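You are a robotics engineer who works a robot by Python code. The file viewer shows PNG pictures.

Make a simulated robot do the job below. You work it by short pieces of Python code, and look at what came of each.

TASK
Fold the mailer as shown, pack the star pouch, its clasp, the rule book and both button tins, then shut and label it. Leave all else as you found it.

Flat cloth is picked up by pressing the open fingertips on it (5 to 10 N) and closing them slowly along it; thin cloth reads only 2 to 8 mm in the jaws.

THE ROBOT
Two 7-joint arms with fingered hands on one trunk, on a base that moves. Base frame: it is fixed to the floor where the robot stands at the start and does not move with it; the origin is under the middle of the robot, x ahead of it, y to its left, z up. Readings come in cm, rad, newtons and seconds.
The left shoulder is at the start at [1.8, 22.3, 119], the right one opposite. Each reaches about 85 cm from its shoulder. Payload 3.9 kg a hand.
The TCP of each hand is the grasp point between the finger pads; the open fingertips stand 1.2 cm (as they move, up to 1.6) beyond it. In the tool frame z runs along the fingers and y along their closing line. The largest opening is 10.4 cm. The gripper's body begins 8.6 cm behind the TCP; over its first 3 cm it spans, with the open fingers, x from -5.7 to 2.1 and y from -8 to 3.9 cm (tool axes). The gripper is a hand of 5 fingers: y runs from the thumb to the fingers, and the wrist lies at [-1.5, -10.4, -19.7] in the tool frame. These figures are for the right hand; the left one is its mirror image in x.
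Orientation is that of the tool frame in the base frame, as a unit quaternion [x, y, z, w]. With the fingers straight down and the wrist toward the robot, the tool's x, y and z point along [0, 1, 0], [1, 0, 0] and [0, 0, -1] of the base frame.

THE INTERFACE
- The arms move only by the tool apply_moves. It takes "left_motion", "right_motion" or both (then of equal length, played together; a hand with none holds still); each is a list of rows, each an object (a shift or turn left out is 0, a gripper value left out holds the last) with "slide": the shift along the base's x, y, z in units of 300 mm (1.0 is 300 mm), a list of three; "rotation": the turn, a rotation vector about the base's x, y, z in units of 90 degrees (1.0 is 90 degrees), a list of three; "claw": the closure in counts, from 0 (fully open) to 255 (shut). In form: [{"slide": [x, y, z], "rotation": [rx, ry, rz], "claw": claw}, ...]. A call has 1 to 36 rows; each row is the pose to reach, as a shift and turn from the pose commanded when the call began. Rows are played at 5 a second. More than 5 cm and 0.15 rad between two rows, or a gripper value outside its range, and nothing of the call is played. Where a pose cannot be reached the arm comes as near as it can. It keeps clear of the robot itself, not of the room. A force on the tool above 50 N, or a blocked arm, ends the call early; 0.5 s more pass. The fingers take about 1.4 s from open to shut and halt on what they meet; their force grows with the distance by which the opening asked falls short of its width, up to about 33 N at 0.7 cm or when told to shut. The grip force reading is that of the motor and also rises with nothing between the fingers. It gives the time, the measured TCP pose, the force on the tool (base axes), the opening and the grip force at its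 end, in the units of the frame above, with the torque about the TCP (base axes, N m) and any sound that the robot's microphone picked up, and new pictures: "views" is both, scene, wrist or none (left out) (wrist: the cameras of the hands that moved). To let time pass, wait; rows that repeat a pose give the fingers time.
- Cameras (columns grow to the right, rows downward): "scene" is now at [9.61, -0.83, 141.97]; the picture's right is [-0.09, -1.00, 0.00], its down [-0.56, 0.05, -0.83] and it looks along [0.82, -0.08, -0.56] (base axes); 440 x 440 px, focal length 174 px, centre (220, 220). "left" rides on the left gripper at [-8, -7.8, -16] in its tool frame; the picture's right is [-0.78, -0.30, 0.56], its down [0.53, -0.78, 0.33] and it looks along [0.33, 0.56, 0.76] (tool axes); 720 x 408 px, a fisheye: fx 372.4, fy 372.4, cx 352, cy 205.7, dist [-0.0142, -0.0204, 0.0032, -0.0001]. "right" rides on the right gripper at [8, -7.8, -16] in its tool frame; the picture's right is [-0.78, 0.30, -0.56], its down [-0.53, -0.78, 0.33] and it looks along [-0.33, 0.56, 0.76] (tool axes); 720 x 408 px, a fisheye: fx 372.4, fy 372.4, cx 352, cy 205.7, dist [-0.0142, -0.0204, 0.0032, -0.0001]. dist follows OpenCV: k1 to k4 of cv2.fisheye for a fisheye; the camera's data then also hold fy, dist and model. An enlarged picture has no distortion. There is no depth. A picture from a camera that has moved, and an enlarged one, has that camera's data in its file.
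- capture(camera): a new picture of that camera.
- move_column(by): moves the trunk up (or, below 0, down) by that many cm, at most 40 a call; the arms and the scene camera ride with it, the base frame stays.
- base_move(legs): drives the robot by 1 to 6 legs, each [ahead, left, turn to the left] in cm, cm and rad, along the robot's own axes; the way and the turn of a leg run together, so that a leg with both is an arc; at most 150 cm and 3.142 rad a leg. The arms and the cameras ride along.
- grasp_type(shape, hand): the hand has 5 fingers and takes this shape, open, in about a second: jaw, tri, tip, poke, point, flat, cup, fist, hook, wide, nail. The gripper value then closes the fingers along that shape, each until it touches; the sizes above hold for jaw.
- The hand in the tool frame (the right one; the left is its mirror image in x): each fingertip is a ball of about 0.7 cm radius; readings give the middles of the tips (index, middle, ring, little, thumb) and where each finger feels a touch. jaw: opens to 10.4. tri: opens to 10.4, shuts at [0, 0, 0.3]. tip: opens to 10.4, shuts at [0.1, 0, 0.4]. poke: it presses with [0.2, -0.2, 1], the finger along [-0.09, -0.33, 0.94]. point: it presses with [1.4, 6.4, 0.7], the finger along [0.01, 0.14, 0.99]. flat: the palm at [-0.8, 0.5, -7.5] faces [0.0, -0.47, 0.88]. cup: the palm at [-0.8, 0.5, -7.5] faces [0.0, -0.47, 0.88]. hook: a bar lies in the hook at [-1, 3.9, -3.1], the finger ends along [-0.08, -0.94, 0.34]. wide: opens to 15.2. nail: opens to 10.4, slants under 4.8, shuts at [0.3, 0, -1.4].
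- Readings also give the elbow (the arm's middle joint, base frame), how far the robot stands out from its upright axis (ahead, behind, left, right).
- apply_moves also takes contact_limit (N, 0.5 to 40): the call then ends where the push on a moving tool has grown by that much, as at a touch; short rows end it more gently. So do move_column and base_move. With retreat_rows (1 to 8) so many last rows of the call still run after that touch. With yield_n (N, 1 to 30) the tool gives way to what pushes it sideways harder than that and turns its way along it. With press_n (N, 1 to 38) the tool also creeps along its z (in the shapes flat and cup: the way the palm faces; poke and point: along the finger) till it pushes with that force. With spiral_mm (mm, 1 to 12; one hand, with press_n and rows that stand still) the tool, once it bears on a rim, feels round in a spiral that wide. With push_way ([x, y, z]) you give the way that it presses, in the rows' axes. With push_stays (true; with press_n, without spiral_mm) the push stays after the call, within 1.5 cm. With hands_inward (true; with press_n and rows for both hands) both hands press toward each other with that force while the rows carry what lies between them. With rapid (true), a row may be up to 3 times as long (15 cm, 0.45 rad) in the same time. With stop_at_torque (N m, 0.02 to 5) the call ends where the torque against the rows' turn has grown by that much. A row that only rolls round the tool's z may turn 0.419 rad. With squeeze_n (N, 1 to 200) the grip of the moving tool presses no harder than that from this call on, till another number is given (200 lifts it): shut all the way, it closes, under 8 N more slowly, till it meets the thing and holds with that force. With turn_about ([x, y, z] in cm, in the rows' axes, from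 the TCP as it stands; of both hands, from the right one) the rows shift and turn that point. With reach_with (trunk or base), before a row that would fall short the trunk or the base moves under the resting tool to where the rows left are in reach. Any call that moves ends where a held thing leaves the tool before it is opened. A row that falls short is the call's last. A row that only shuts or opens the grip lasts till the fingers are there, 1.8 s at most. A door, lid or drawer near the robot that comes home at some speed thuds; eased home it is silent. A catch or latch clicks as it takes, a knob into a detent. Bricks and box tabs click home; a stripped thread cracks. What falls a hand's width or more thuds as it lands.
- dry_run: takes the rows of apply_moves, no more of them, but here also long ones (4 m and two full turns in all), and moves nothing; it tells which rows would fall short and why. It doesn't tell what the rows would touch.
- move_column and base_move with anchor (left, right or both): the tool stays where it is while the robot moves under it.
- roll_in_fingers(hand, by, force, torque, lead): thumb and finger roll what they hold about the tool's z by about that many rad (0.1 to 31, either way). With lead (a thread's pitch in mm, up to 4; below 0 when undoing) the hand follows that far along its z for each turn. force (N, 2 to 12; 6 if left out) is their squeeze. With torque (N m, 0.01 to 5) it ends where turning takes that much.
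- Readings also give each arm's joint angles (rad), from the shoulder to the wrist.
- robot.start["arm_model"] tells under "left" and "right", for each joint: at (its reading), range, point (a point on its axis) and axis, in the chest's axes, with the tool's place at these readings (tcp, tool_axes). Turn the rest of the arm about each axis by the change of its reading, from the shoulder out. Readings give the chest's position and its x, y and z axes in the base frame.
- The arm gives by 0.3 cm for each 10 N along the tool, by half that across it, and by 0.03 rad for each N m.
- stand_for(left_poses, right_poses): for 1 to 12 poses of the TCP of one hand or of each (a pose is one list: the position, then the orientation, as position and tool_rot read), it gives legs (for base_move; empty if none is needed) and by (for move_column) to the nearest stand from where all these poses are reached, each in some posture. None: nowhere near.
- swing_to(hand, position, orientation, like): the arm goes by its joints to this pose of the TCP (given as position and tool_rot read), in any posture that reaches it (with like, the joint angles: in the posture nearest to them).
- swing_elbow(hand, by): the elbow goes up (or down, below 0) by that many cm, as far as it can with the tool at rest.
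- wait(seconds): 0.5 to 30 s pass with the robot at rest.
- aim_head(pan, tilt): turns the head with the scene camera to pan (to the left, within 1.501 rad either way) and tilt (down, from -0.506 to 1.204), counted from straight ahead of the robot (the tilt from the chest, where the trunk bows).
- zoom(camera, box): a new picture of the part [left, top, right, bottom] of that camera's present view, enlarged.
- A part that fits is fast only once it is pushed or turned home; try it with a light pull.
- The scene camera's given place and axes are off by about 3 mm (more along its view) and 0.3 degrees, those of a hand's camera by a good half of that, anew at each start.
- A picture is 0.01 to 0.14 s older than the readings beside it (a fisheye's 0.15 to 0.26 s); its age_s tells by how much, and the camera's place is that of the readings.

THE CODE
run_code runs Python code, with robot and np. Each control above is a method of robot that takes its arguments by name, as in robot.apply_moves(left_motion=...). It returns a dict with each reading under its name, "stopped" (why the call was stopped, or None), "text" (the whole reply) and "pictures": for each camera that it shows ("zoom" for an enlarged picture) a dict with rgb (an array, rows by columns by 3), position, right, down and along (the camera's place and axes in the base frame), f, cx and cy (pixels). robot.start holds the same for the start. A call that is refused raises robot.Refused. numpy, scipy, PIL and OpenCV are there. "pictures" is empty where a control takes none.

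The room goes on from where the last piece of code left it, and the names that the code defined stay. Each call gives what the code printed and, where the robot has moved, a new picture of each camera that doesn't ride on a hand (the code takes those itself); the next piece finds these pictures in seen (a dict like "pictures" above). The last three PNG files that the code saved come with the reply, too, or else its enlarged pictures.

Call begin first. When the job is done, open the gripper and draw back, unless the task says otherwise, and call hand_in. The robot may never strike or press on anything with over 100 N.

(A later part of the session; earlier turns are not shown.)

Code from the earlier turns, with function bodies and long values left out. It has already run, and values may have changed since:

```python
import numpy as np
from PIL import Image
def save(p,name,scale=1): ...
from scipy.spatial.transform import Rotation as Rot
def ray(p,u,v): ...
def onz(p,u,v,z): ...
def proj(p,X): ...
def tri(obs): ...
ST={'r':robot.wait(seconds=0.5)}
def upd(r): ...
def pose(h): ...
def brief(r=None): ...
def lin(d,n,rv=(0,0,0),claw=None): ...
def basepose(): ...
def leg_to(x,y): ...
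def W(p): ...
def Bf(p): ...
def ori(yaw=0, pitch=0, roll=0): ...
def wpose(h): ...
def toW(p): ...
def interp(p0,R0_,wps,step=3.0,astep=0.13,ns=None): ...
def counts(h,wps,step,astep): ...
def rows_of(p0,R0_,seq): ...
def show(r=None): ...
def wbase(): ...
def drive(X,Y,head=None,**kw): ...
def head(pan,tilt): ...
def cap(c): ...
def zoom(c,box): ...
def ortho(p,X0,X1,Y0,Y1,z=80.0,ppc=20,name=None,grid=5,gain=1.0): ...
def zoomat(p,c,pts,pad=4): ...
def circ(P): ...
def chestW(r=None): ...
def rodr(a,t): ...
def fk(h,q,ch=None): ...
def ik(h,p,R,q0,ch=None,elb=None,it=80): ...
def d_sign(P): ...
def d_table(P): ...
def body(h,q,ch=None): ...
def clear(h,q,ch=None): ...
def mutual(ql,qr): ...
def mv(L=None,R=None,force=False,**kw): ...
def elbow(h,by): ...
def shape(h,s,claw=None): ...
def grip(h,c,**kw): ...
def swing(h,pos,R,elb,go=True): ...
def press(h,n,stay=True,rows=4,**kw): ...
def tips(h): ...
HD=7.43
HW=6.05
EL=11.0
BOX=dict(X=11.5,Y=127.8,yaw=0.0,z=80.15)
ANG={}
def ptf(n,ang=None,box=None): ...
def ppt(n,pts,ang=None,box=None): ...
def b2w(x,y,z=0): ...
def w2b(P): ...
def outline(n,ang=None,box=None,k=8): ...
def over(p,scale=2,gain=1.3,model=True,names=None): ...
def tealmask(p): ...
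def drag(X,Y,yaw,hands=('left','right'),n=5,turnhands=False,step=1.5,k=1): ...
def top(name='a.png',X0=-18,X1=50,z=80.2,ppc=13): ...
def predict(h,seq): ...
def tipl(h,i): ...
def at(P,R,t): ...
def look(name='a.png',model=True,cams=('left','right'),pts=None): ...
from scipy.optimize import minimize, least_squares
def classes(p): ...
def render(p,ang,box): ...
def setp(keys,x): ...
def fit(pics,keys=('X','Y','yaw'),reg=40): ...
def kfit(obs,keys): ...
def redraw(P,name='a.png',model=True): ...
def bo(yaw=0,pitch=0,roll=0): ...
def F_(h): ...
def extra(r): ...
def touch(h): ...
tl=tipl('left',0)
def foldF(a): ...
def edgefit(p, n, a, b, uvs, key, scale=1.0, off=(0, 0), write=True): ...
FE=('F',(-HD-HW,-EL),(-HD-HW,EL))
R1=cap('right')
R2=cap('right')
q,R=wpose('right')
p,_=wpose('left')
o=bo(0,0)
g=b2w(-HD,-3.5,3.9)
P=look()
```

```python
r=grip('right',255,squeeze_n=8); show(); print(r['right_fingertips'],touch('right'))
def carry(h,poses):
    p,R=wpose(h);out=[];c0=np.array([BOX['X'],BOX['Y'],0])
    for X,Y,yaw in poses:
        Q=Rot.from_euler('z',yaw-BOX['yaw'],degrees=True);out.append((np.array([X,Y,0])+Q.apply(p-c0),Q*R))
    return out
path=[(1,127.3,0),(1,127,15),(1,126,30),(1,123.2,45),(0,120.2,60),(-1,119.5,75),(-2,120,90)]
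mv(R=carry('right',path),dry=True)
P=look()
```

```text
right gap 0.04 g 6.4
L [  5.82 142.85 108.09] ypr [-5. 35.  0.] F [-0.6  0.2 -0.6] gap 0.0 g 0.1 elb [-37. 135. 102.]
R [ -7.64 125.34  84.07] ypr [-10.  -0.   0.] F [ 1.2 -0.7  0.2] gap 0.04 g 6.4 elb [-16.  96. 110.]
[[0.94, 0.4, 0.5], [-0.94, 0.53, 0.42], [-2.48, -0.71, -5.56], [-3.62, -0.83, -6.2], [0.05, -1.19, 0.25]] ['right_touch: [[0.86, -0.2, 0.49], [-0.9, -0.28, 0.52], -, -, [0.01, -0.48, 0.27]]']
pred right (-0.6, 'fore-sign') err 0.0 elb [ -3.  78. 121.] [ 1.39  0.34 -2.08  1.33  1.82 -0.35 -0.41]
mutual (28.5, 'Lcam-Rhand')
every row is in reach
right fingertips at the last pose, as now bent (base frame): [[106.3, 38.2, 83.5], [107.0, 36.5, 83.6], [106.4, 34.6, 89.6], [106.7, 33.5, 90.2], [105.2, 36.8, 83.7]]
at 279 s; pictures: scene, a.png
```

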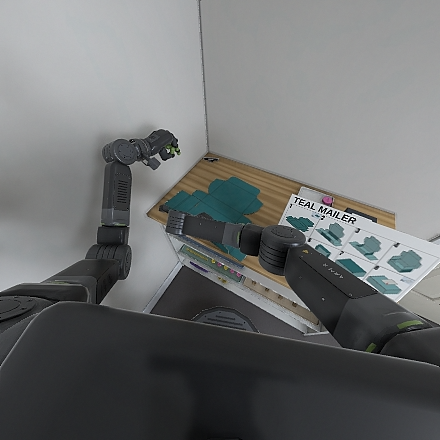

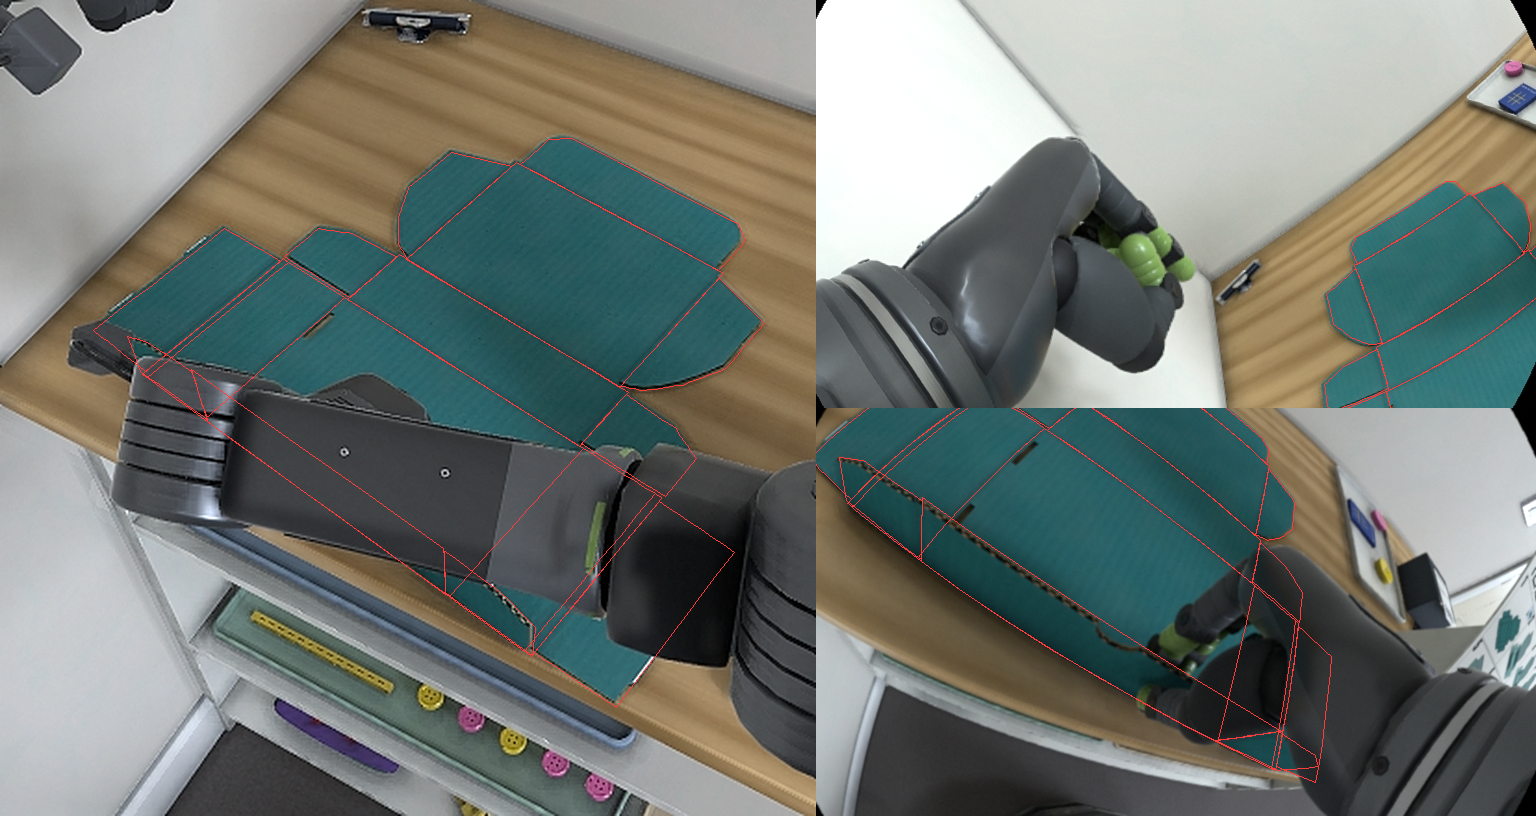

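```python
path=[(0.5,127.3,0),(0.5,127,15),(0,126,30),(-1,123.2,45)]
mv(R=carry('right',path),step=1.5,astep=0.06)
BOX.update(X=-1,Y=123.2,yaw=45)
P=look(pts=[[-25,100,80],[-25,156,80],[30,156,80],[30,100,80]])
fit(P.values());redraw(P)
```

```text
L [  5.8  142.74 108.03] ypr [-5. 35.  0.] F [0.3 0.1 0.1] gap 0.0 g 0.1 elb [-37. 135. 103.]
R [ -3.95 115.31  84.02] ypr [45.  0.  0.] F [ 0.6 -0.3 -0.7] gap 0.04 g 8.2 elb [ -7.  77. 111.]
fit {'X': -0.4, 'Y': 122.8, 'yaw': 37.3} 865
at 283 s; pictures: scene, a.png
```

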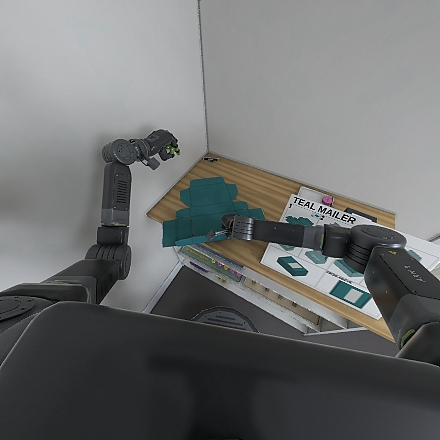

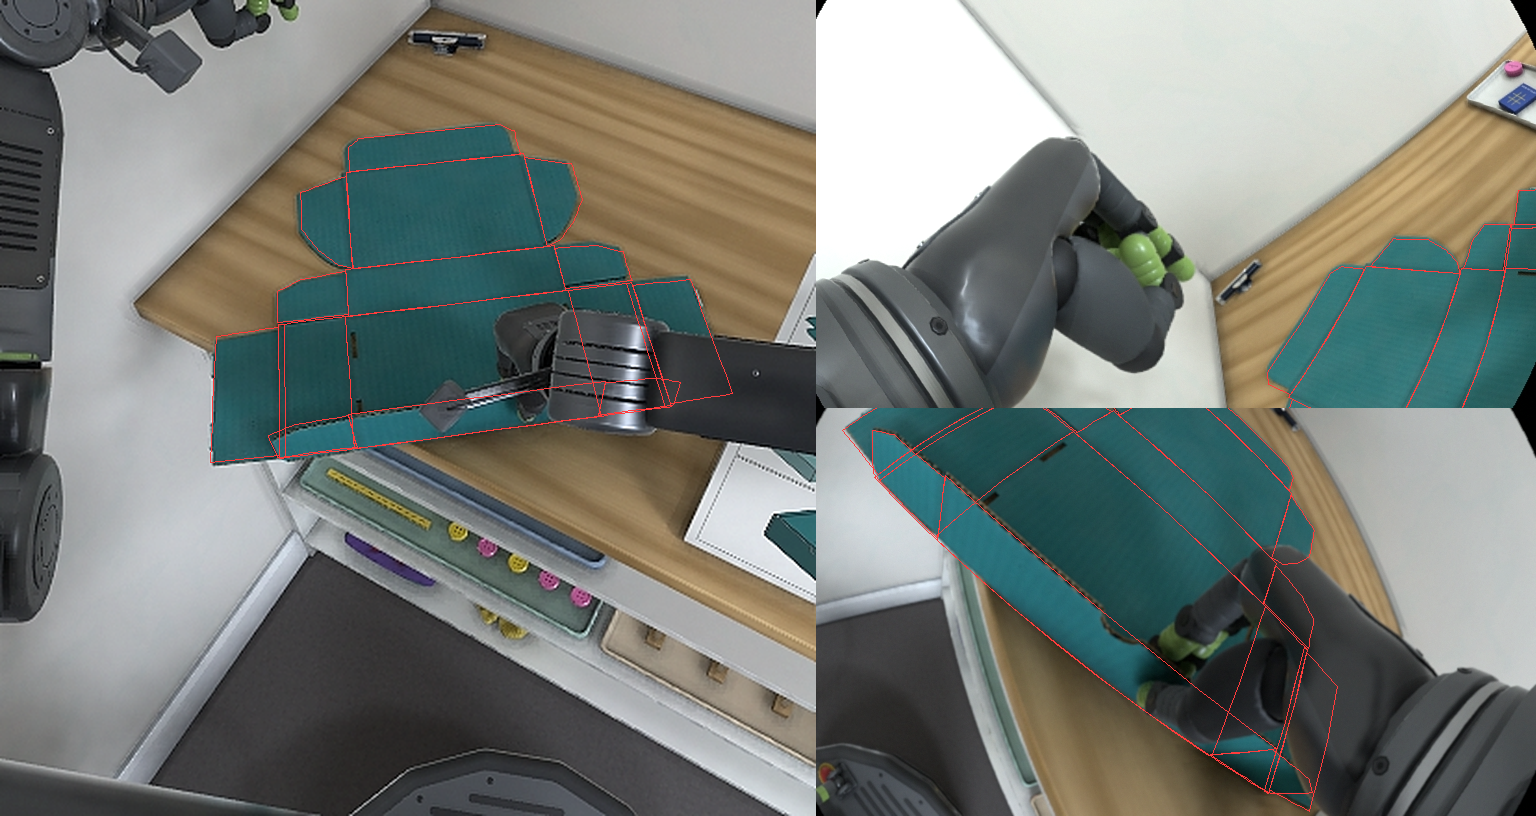

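```python
elbow('right',-8)
path=[(-1.5,122.5,50),(-2.5,120.7,62),(-3,120.2,75),(-3.5,120.5,86)]
mv(R=carry('right',path),dry=True)
mv(R=carry('right',path),step=1.5,astep=0.06)
BOX.update(X=-3.5,Y=120.5,yaw=86)
P=look(pts=[[-28,100,80],[-28,156,80],[25,156,80],[25,100,80]])
fit(P.values());redraw(P)
```

```text
L [  5.79 142.78 108.01] ypr [-5. 35.  0.] F [-0.3 -0.1 -1. ] gap 0.0 g 0.0 elb [-37. 134. 103.]
R [ -3.88 115.48  83.9 ] ypr [45. -0.  0.] F [-0.5  0.3  0.2] gap 0.04 g 8.3 elb [-13.  77. 104.]
(8.8, 'hand-table') [0.716, 0.267, -1.241, 1.623, 0.291, -1.173, 0.841]
pred right (0.3, 'fore-sign') err 0.0 elb [ -7.  75. 110.] [ 0.98  0.39 -1.41  1.36  1.32 -0.78 -0.44]
mutual (27.6, 'Lcam-Rhand')
every row is in reach
right fingertips at the last pose, as now bent (base frame): [[106.1, 40.0, 83.5], [106.9, 38.4, 83.8], [106.8, 36.5, 90.6], [107.0, 35.4, 91.0], [105.3, 38.6, 83.7]]
pred right (0.3, 'fore-sign') err 0.0 elb [ -7.  75. 110.] [ 0.98  0.39 -1.41  1.36  1.32 -0.78 -0.44]
Traceback (most recent call last):
  File "code53", line 5, in <module>
    mv(R=carry('right',path),step=1.5,astep=0.06)
    ~~^^^^^^^^^^^^^^^^^^^^^^^^^^^^^^^^^^^^^^^^^^^
  File "code22", line 40, in mv
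    if not ok and not force and not kw.get('dry'): raise RuntimeError('clearance')
                                                   ^^^^^^^^^^^^^^^^^^^^^^^^^^^^^^^
RuntimeError: clearance
at 285 s; pictures: scene
```

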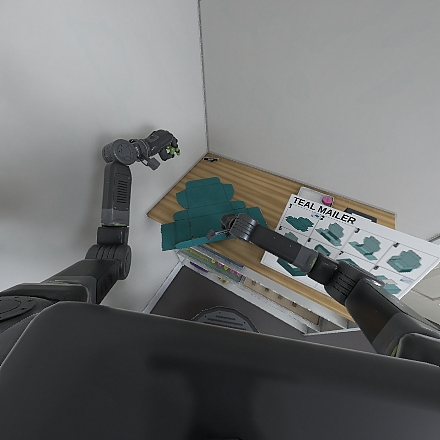

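```python
grip('right',180)
g=b2w(-HD,3.5,3.9)
mv(R=[(g,bo(0,0))],quiet=True,step=1.5)
grip('right',255,squeeze_n=10)
mv(R=carry('right',[(-1.5,122.5,50),(-2.5,120.7,62),(-3,120.2,75),(-3.5,120.5,90)]),step=1.5,astep=0.06)
BOX.update(X=-3.5,Y=120.5,yaw=86)
P=look(pts=[[-28,100,80],[-28,156,80],[25,156,80],[25,100,80]])
fit(P.values());redraw(P)
```

```text
right gap 3.0 g 0.1
right gap 0.0 g 9.8
L [  5.8  142.73 108.02] ypr [-5. 35.  0.] F [ 0.   0.4 -0.2] gap 0.0 g 0.0 elb [-37. 134. 103.]
R [ -6.95 112.98  84.09] ypr [90.  0.  0.] F [-0.5  0.1  0.2] gap 0.0 g 9.7 elb [ -8.  73. 108.]
fit {'X': -2.3, 'Y': 119.7, 'yaw': 79.3} 526
at 294 s; pictures: scene, a.png
```

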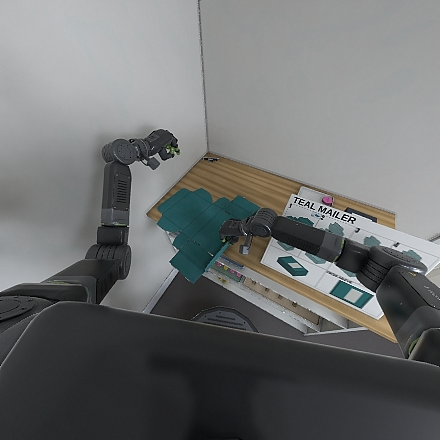

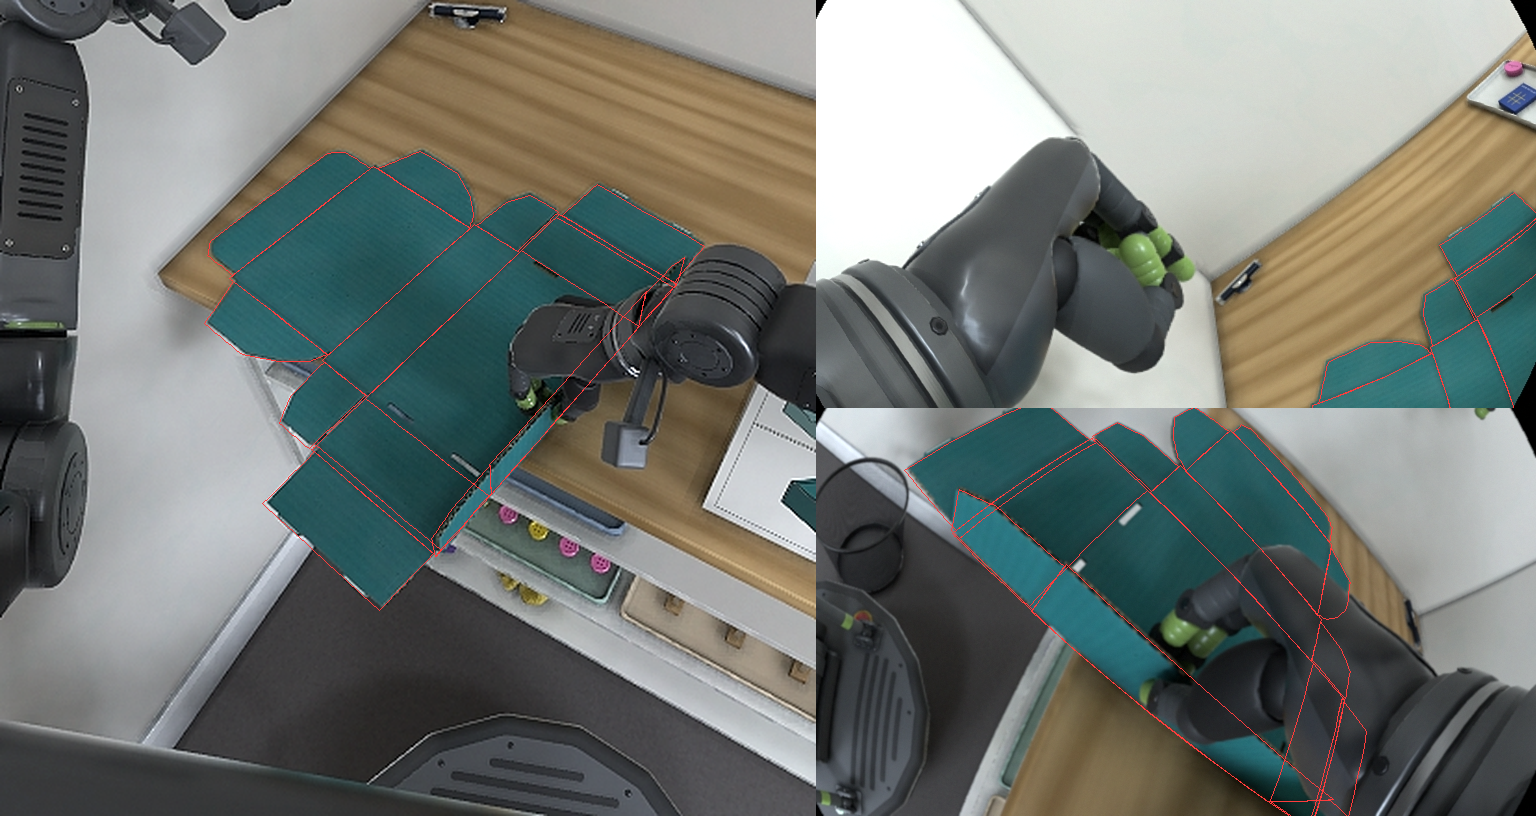

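```python
mv(R=carry('right',[(-3.3,120,88)]),step=1.5,astep=0.05,quiet=True)
grip('right',170)
q,R=wpose('right')
mv(R=[(q+[0,0,7],None),(q+[0,2,9],ori(65,10))],quiet=True)
grip('right',0);shape('right','poke')
BOX.update(X=-3.3,Y=120,yaw=88)
P=look(pts=[[-28,100,80],[-28,156,80],[25,156,80],[25,100,80]])
fit(P.values());redraw(P)
```

```text
right gap 3.46 g 0.0
right gap 9.87 g 0.1
fit {'X': -3.8, 'Y': 120.5, 'yaw': 94.7} 1061
at 306 s; pictures: scene, a.png
```

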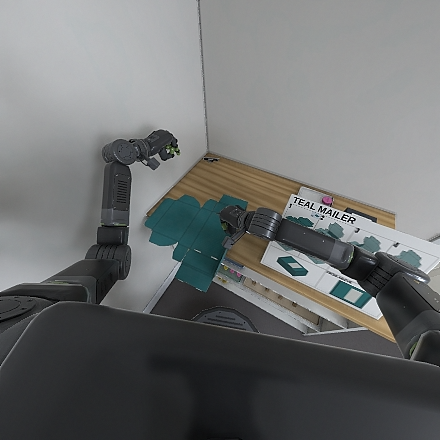

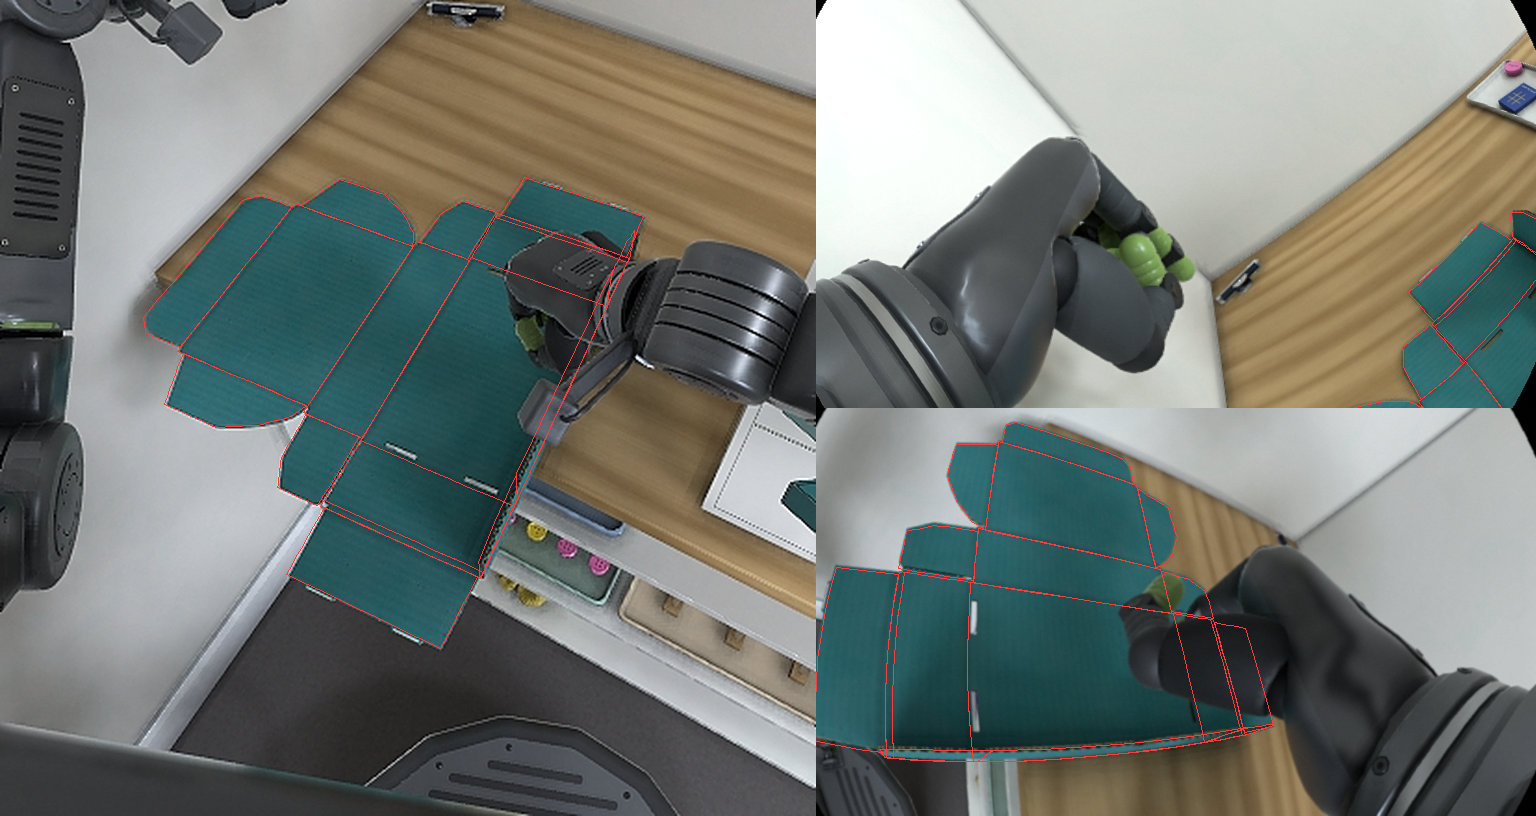

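```python
b=b2w(3.0,3.0);oR=ori(72,15)
mv(R=[([b[0],b[1],88],oR),([b[0],b[1],81.8],oR)],quiet=True)
press('right',12,rows=5)
shape('left','point')
tl=tipl('left',0);print(tl)
o=ori(3,55)
s0=b2w(22.5,19,-2.6)
wp=[at([-5,141,104],ori(0,45),tl),at(s0+[0,0,14],o,tl),at(s0,o,tl)]
mv(L=wp,dry=True)
```

```text
L [  5.96 142.76 108.07] ypr [-5. 35.  0.] F [-0.8  0.7  0.4] gap 0.0 g 0.0 elb [-37. 135. 103.]
R [ -6.93 123.61  81.02] ypr [72. 16.  0.] F [ 1.  -2.6 11.9] gap 0.0 g 0.0 elb [-13.  79. 103.]
[-1.45  5.94  0.21]
pred left (5.6, 'fore-lwall') err 0.0 elb [-57. 121.  95.] [-0.2   0.13  0.74  0.97  2.12 -1.29 -2.26]
mutual (29.2, 'Lupper-Rcam')
every row is in reach
left fingertips at the last pose, as now bent (base frame): [[124.6, 71.4, 77.6], [123.6, 80.0, 75.1], [124.7, 81.3, 75.3], [125.8, 82.0, 75.4], [122.6, 74.8, 76.9]]
at 312 s; pictures: scene
```

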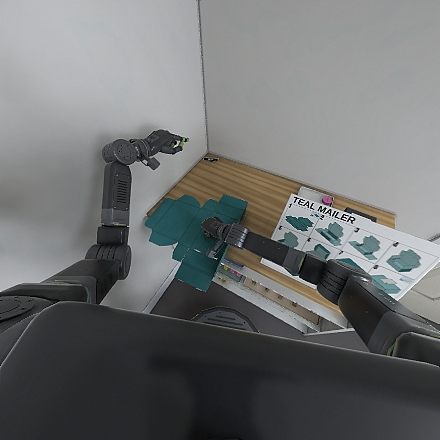

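```python
for w in [wp[0],at([-15,141,98],ori(2,50),tl),wp[1],wp[2]]:
    mv(L=[w],step=2.5,quiet=True); print(np.round(W(np.array(ST['r']['left_elbow']))),ST['r']['left_joint angles'])
mv(L=[at(b2w(22.5,12.8,-2.6),o,tl)],step=1.5,contact_limit=4)
P=look(pts=[[-28,110,80],[-28,156,80],[15,156,80],[15,110,80]])
```

```text
[-54. 128.  96.] [-0.049, 0.318, 0.367, 1.936, 1.211, -0.794, -0.782]
[-62. 122.  97.] [-0.358, 0.208, 0.536, 1.908, 1.73, -0.747, -1.354]
[-67. 119.  99.] [-0.524, 0.175, 0.604, 1.667, 2.244, -0.929, -1.909]
[-59. 122.  96.] [-0.25, 0.178, 0.604, 0.993, 2.262, -1.216, -2.292]
L [-21.78 143.13  73.02] ypr [ 3. 55.  0.] F [-0.6  0.   0.4] gap 0.0 g 0.0 elb [-55. 123.  95.]
R [ -7.42 123.89  81.23] ypr [72. 16.  0.] F [-1.7  1.2 11.2] gap 0.0 g 0.0 elb [-13.  79. 103.]
at 322 s; pictures: scene, a.png
```

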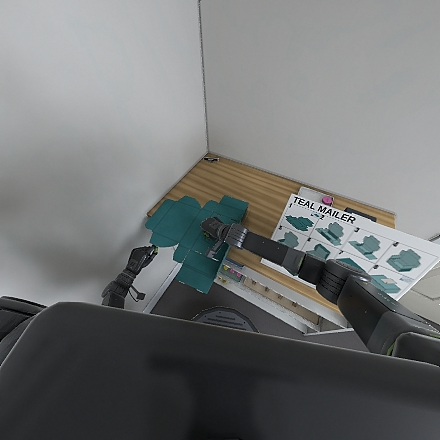

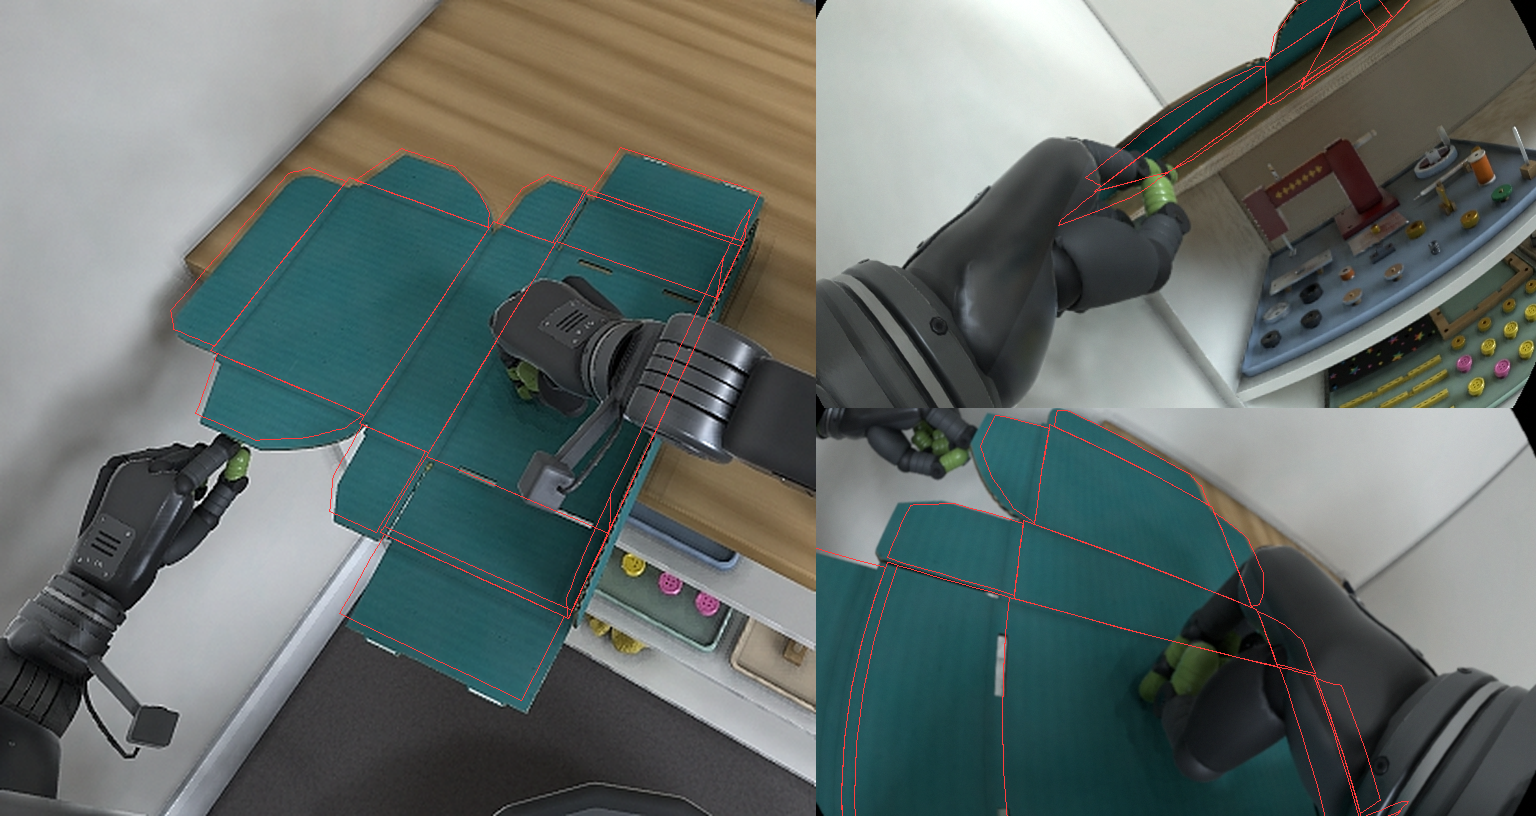

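```python
def foldB(a,d=22.5,y=12.8):
    return at(ppt('lid',[d,y,-(0.85+1.5*max(0,np.cos(np.radians(a))))],{'B':a}),ori(3-12*np.sin(np.radians(min(a,90))),55),tl)
for A in ((5,10),(20,30),(40,50)):
    mv(L=[foldB(a) for a in A],step=1.3,quiet=True); print(A,F_('left'),F_('right'),touch('left'))
ANG.update(B=40,lid=12,wL=8)
P=look(pts=[[-28,110,80],[-28,156,100],[15,156,100],[15,110,80]])
```

```text
(5, 10) [-1.6 -0.8 -1.4] [-0.9  1.1 11.7] ['left_touch: [[-1.49, 6.38, -4.17], -, -, -, -]']
(20, 30) [-0.8  0.1 -1.9] [-1.4 -1.  11.9] ['left_touch: [[-1.78, 6.25, -2.79], -, -, -, -]']
(40, 50) [-0.9  1.2 -1.6] [-2.4 -4.9 13.3] ['left_touch: [[-1.93, 6.87, -0.3], -, -, -, -]']
at 328 s; pictures: scene, a.png
```

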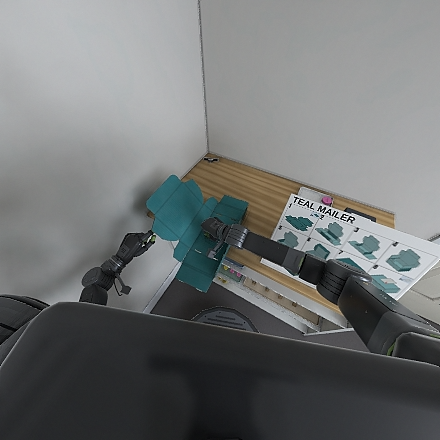

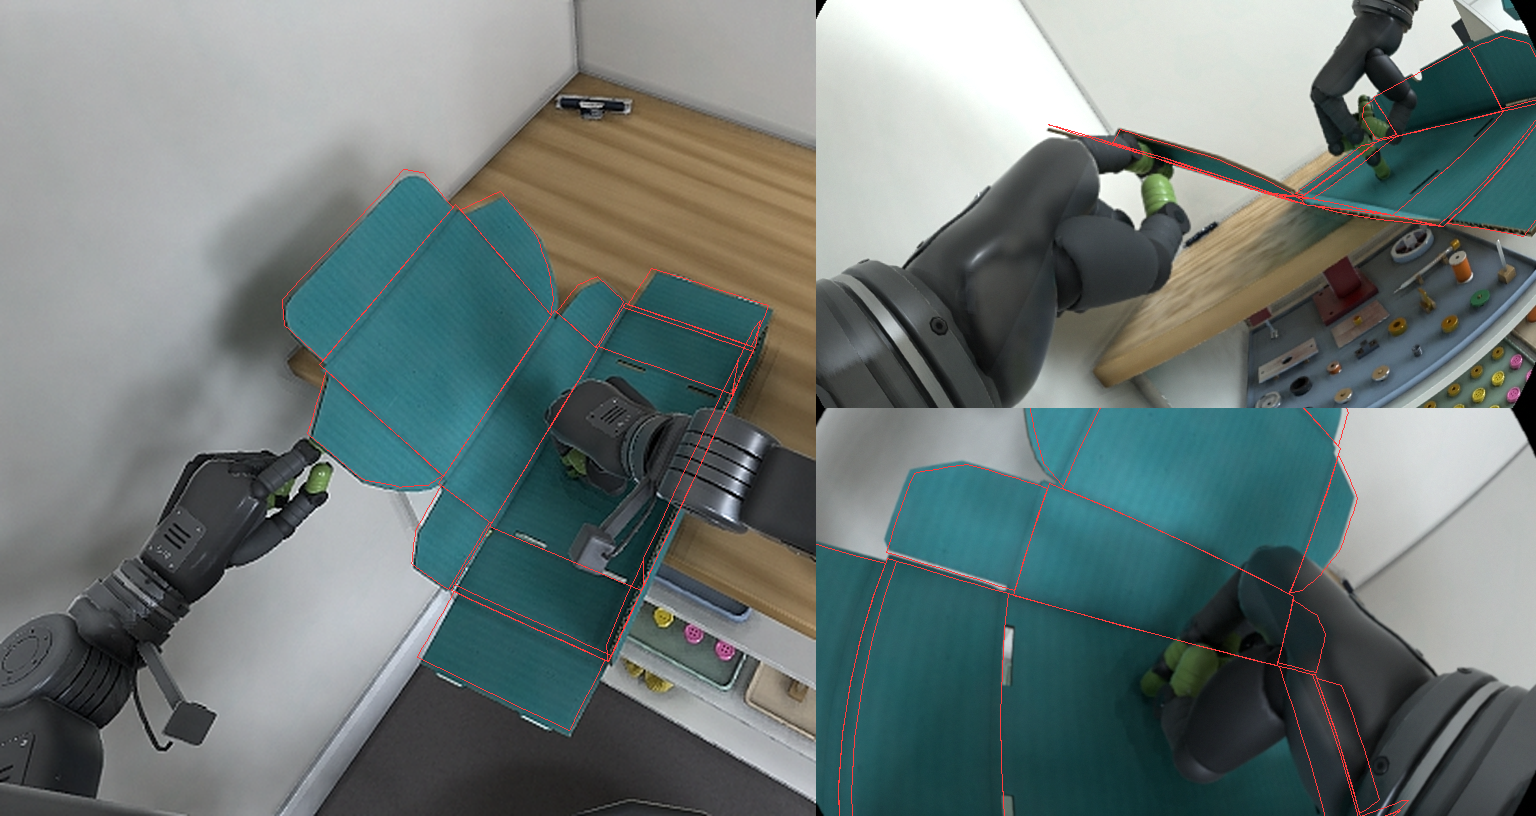

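```python
for A,y in (((55,60),12.0),((70,80),11.7),((90,100),11.7),((105,110),11.7)):
    mv(L=[foldB(a,y=y) for a in A],step=1.3,quiet=True); print(A,F_('left'),F_('right'),touch('left'),touch('right'))
ANG.update(B=100,lid=14,wL=8)
P=look(pts=[[-28,110,80],[-28,146,108],[15,146,108],[15,110,80]])
```

```text
(55, 60) [-1.   1.2 -1.8] [-1.9 -5.3 11.7] ['left_touch: [[-1.78, 6.87, -0.27], -, -, -, -]'] ['right_touch: [[0.35, 0.78, 1.22], -, -, -, -]']
(70, 80) [-0.7  2.2 -0.7] [-0.3  0.5 11.5] ['left_touch: [[-1.97, 6.79, 0.51], -, -, -, -]'] ['right_touch: [[0.39, 0.58, 1.13], -, -, -, -]']
(90, 100) [-0.1  1.6  1. ] [ 1.1  2.4 11.9] ['left_touch: [[-1.9, 6.6, 0.27], -, -, -, -]'] ['right_touch: [[0.39, 0.57, 1.2], -, -, -, -]']
(105, 110) [-1.6  6.9  0.4] [ 0.3 -5.7 12.7] ['left_touch: [[-1.54, 6.6, 0.47], -, -, -, -]'] ['right_touch: [[0.54, 0.47, 1.08], -, -, -, -]']
at 334 s; pictures: scene, a.png
```

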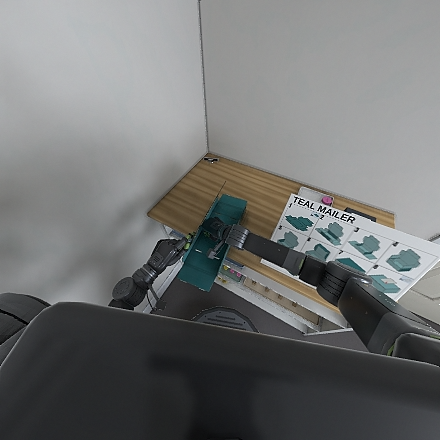

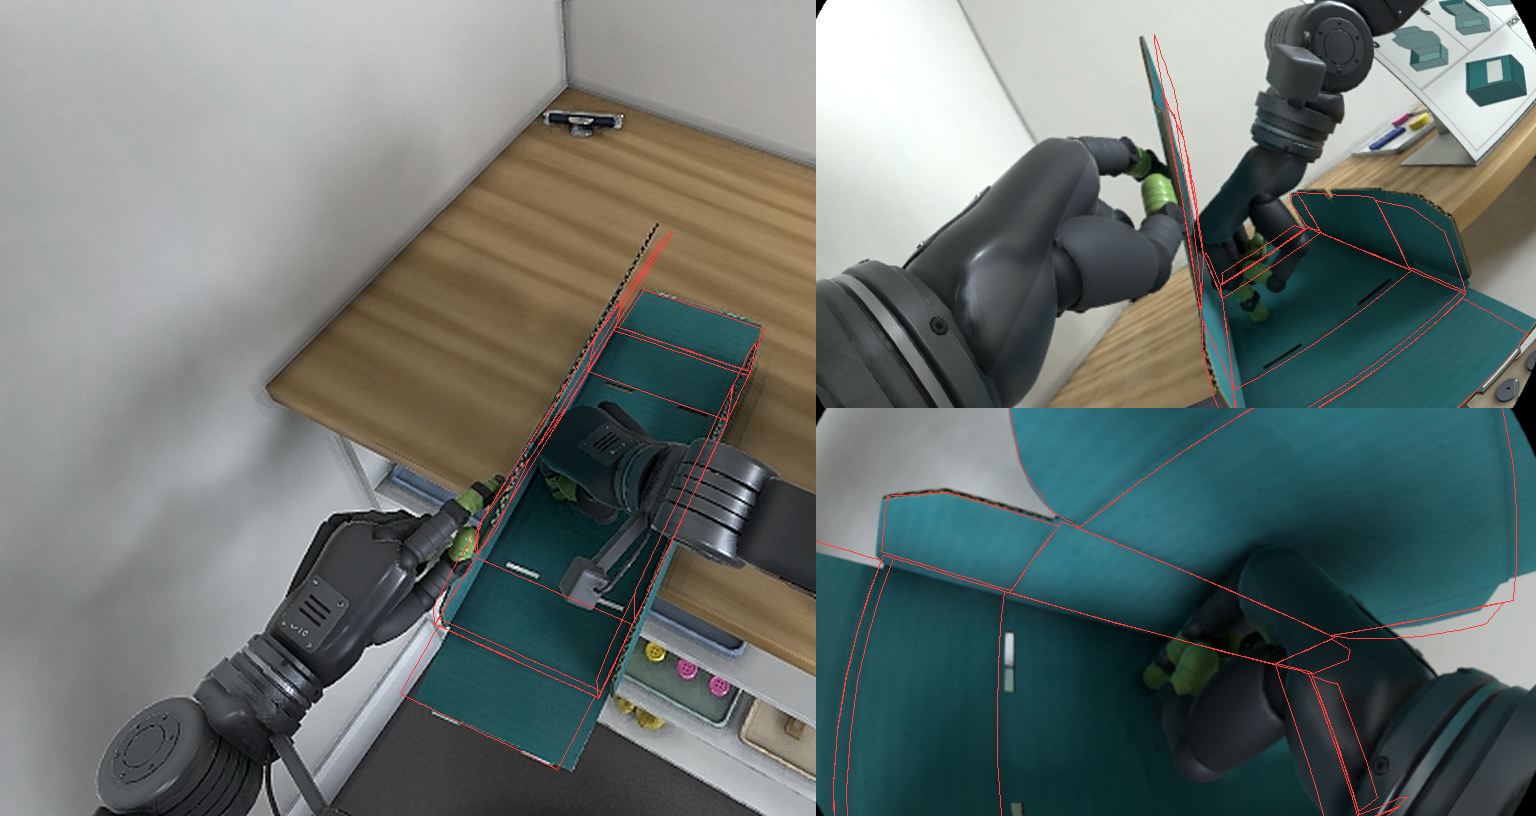

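```python
mv(L=[foldB(a,y=11.7) for a in (100,85,70,55,45)],step=2,quiet=True); print(F_('left'),touch('left'))
p,R=wpose('left')
mv(L=[(p+[-7,0,0],None)],quiet=True)
ANG.update(B=62,lid=0,wL=0)
P=look(pts=[[-28,110,80],[-28,146,108],[15,146,108],[15,110,80]])
fit([P['scene'],P['left']],('B','lid','wL'));redraw(P)
```

```text
[-0.4  0.3  0.6] []
fit {'B': 66.2, 'lid': -2.8, 'wL': 10.6} 3336
at 338 s; pictures: scene, a.png
```

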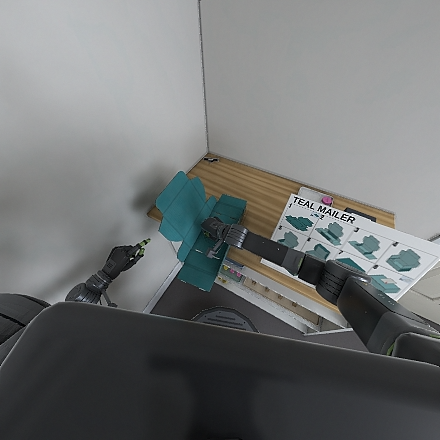

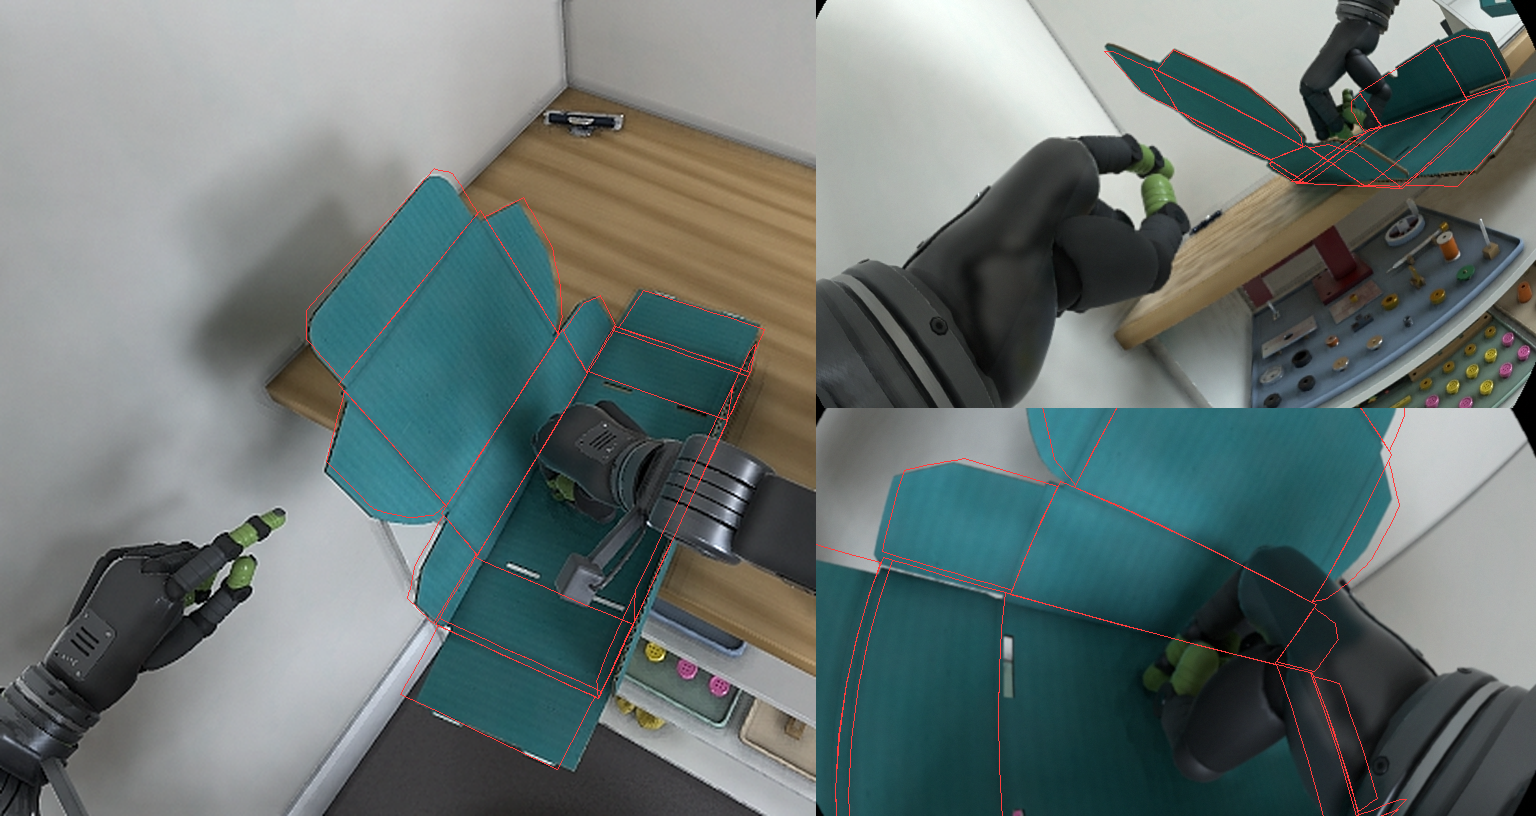

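```python
ANG.update(wL=0,lid=0,B=65)
q,R=wpose('right')
mv(R=[(q+[0,0,9],None),(q+[0,-14,10],ori(55,32))],quiet=True)
p,_=wpose('left')
shape('left','poke')
P=look(pts=[[-28,110,80],[-28,146,108],[15,146,108],[15,110,80]])
fit(P.values(),('X','Y','yaw','B','lid'));redraw(P)
```

```text
fit {'X': -3.8, 'Y': 120.2, 'yaw': 96.6, 'B': 63.1, 'lid': 0.6} 1193
at 343 s; pictures: scene, a.png
```

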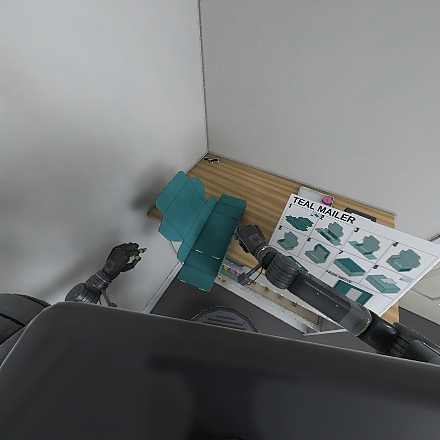

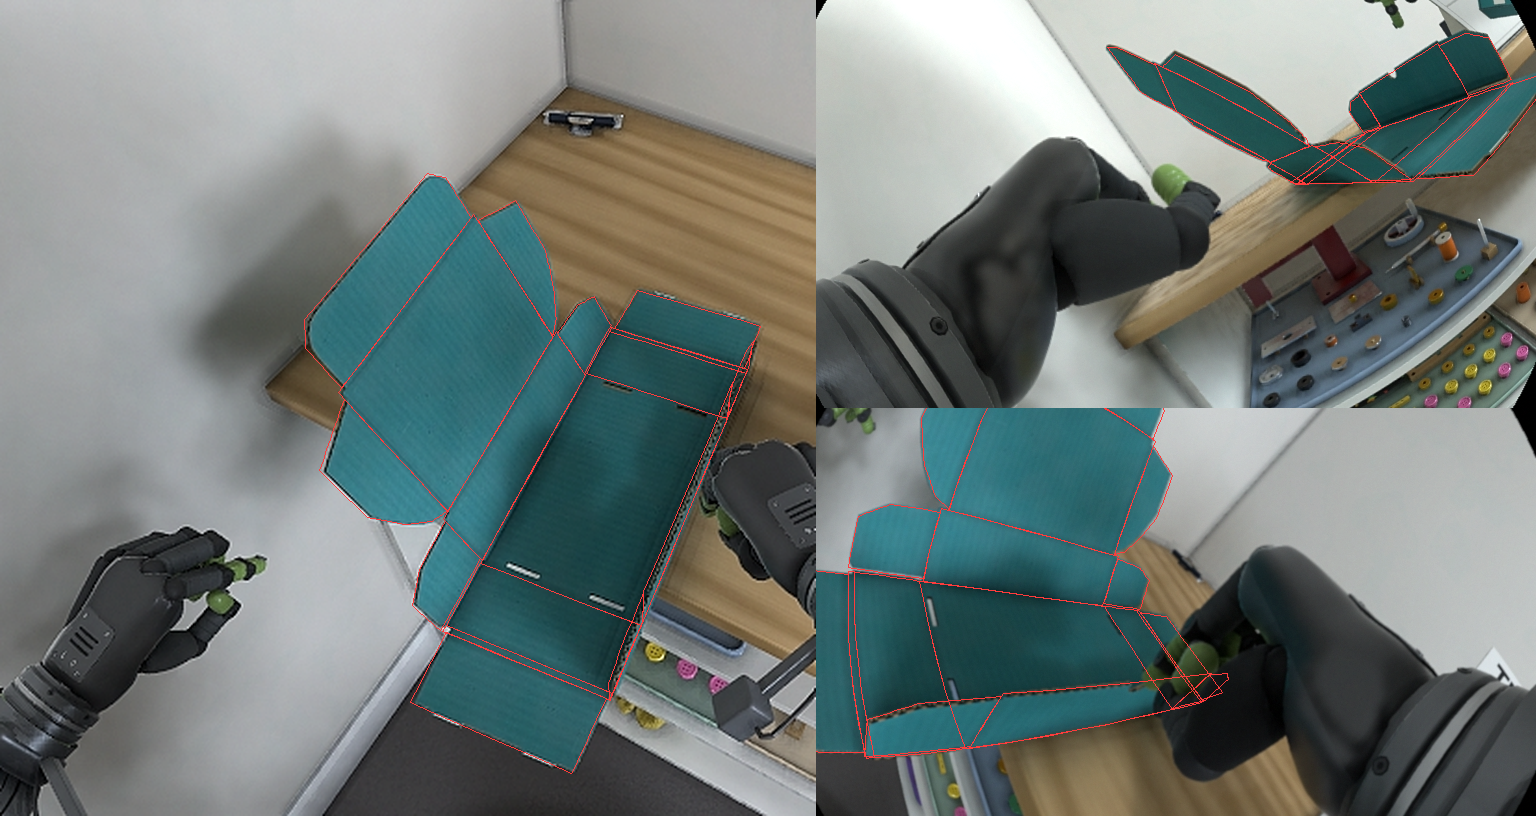

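```python
tr=tipl('right',0);tl=tipl('left',0);print(tr,tl)
oR=ori(58,35)
mv(R=[at(b2w(-11,3,6),oR,tr),at(b2w(-10,3,2.0),oR,tr)],quiet=True)
mv(R=[at(b2w(-8.5,3,2.0),oR,tr)],step=0.8,quiet=True)
oL=ori(-35,50)
mv(L=[at(b2w(17,19,5),ori(-25,50),tl),at(b2w(14.5,11,4.2),oL,tl),at(b2w(13,3,4),oL,tl)],step=2)
def pushB(a): return at(ppt('B',[HD+5,3,-0.85],{'B':a}),ori(-35-(a-60)*0.3,50-(a-60)*0.2),tl)
for A in ((63,70),(80,90),(100,),(110,)):
    mv(L=[pushB(a) for a in A],step=0.8,quiet=True); print(A,F_('left'),F_('right'),touch('left'),touch('right'))
ANG.update(B=105,lid=0)
P=look(pts=[[-28,110,80],[-28,146,108],[15,146,108],[15,110,80]])
```

```text
[ 0.31 -0.03  0.36] [-0.22  0.62  0.59]
  near: right (2.8, 'hand-sign')
L [ -8.96 133.36  84.08] ypr [-35.  50.   0.] F [-0.5 -0.5 -0.4] gap 0.02 g 0.0 elb [-51. 133.  98.]
R [ -5.43 111.11  82.53] ypr [58. 35.  0.] F [-0.8  0.3  0. ] gap 0.0 g 0.0 elb [-24.  65.  98.]
(63, 70) [-0.3  1.1 -0.9] [-0.3 -1.1 -0.4] ['left_touch: [-, [0.58, 3.8, -2.84], -, -, -]'] ['right_touch: [[0.54, 0.86, 0.39], -, -, -, -]']
(80, 90) [-0.2  2.1  0. ] [ 0.6 -1.3 -0.5] ['left_touch: [[-0.58, 0.8, 0.45], [0.53, 3.86, -2.6], -, -, -]'] ['right_touch: [[0.46, 0.85, 0.39], -, -, -, -]']
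(100,) [-1.4  2.  -0.4] [ 1.3 -1.6  0.1] ['left_touch: [[-0.6, 0.58, 0.49], -, -, -, -]'] ['right_touch: [[0.48, 0.33, 1.11], -, -, -, -]']
(110,) [-0.9  3.5  0. ] [ 0.7 -3.8  0. ] ['left_touch: [[-0.46, 0.25, 1.08], -, -, -, -]'] ['right_touch: [[0.47, 0.31, 1.11], -, -, -, -]']
at 354 s; pictures: scene, a.png
```

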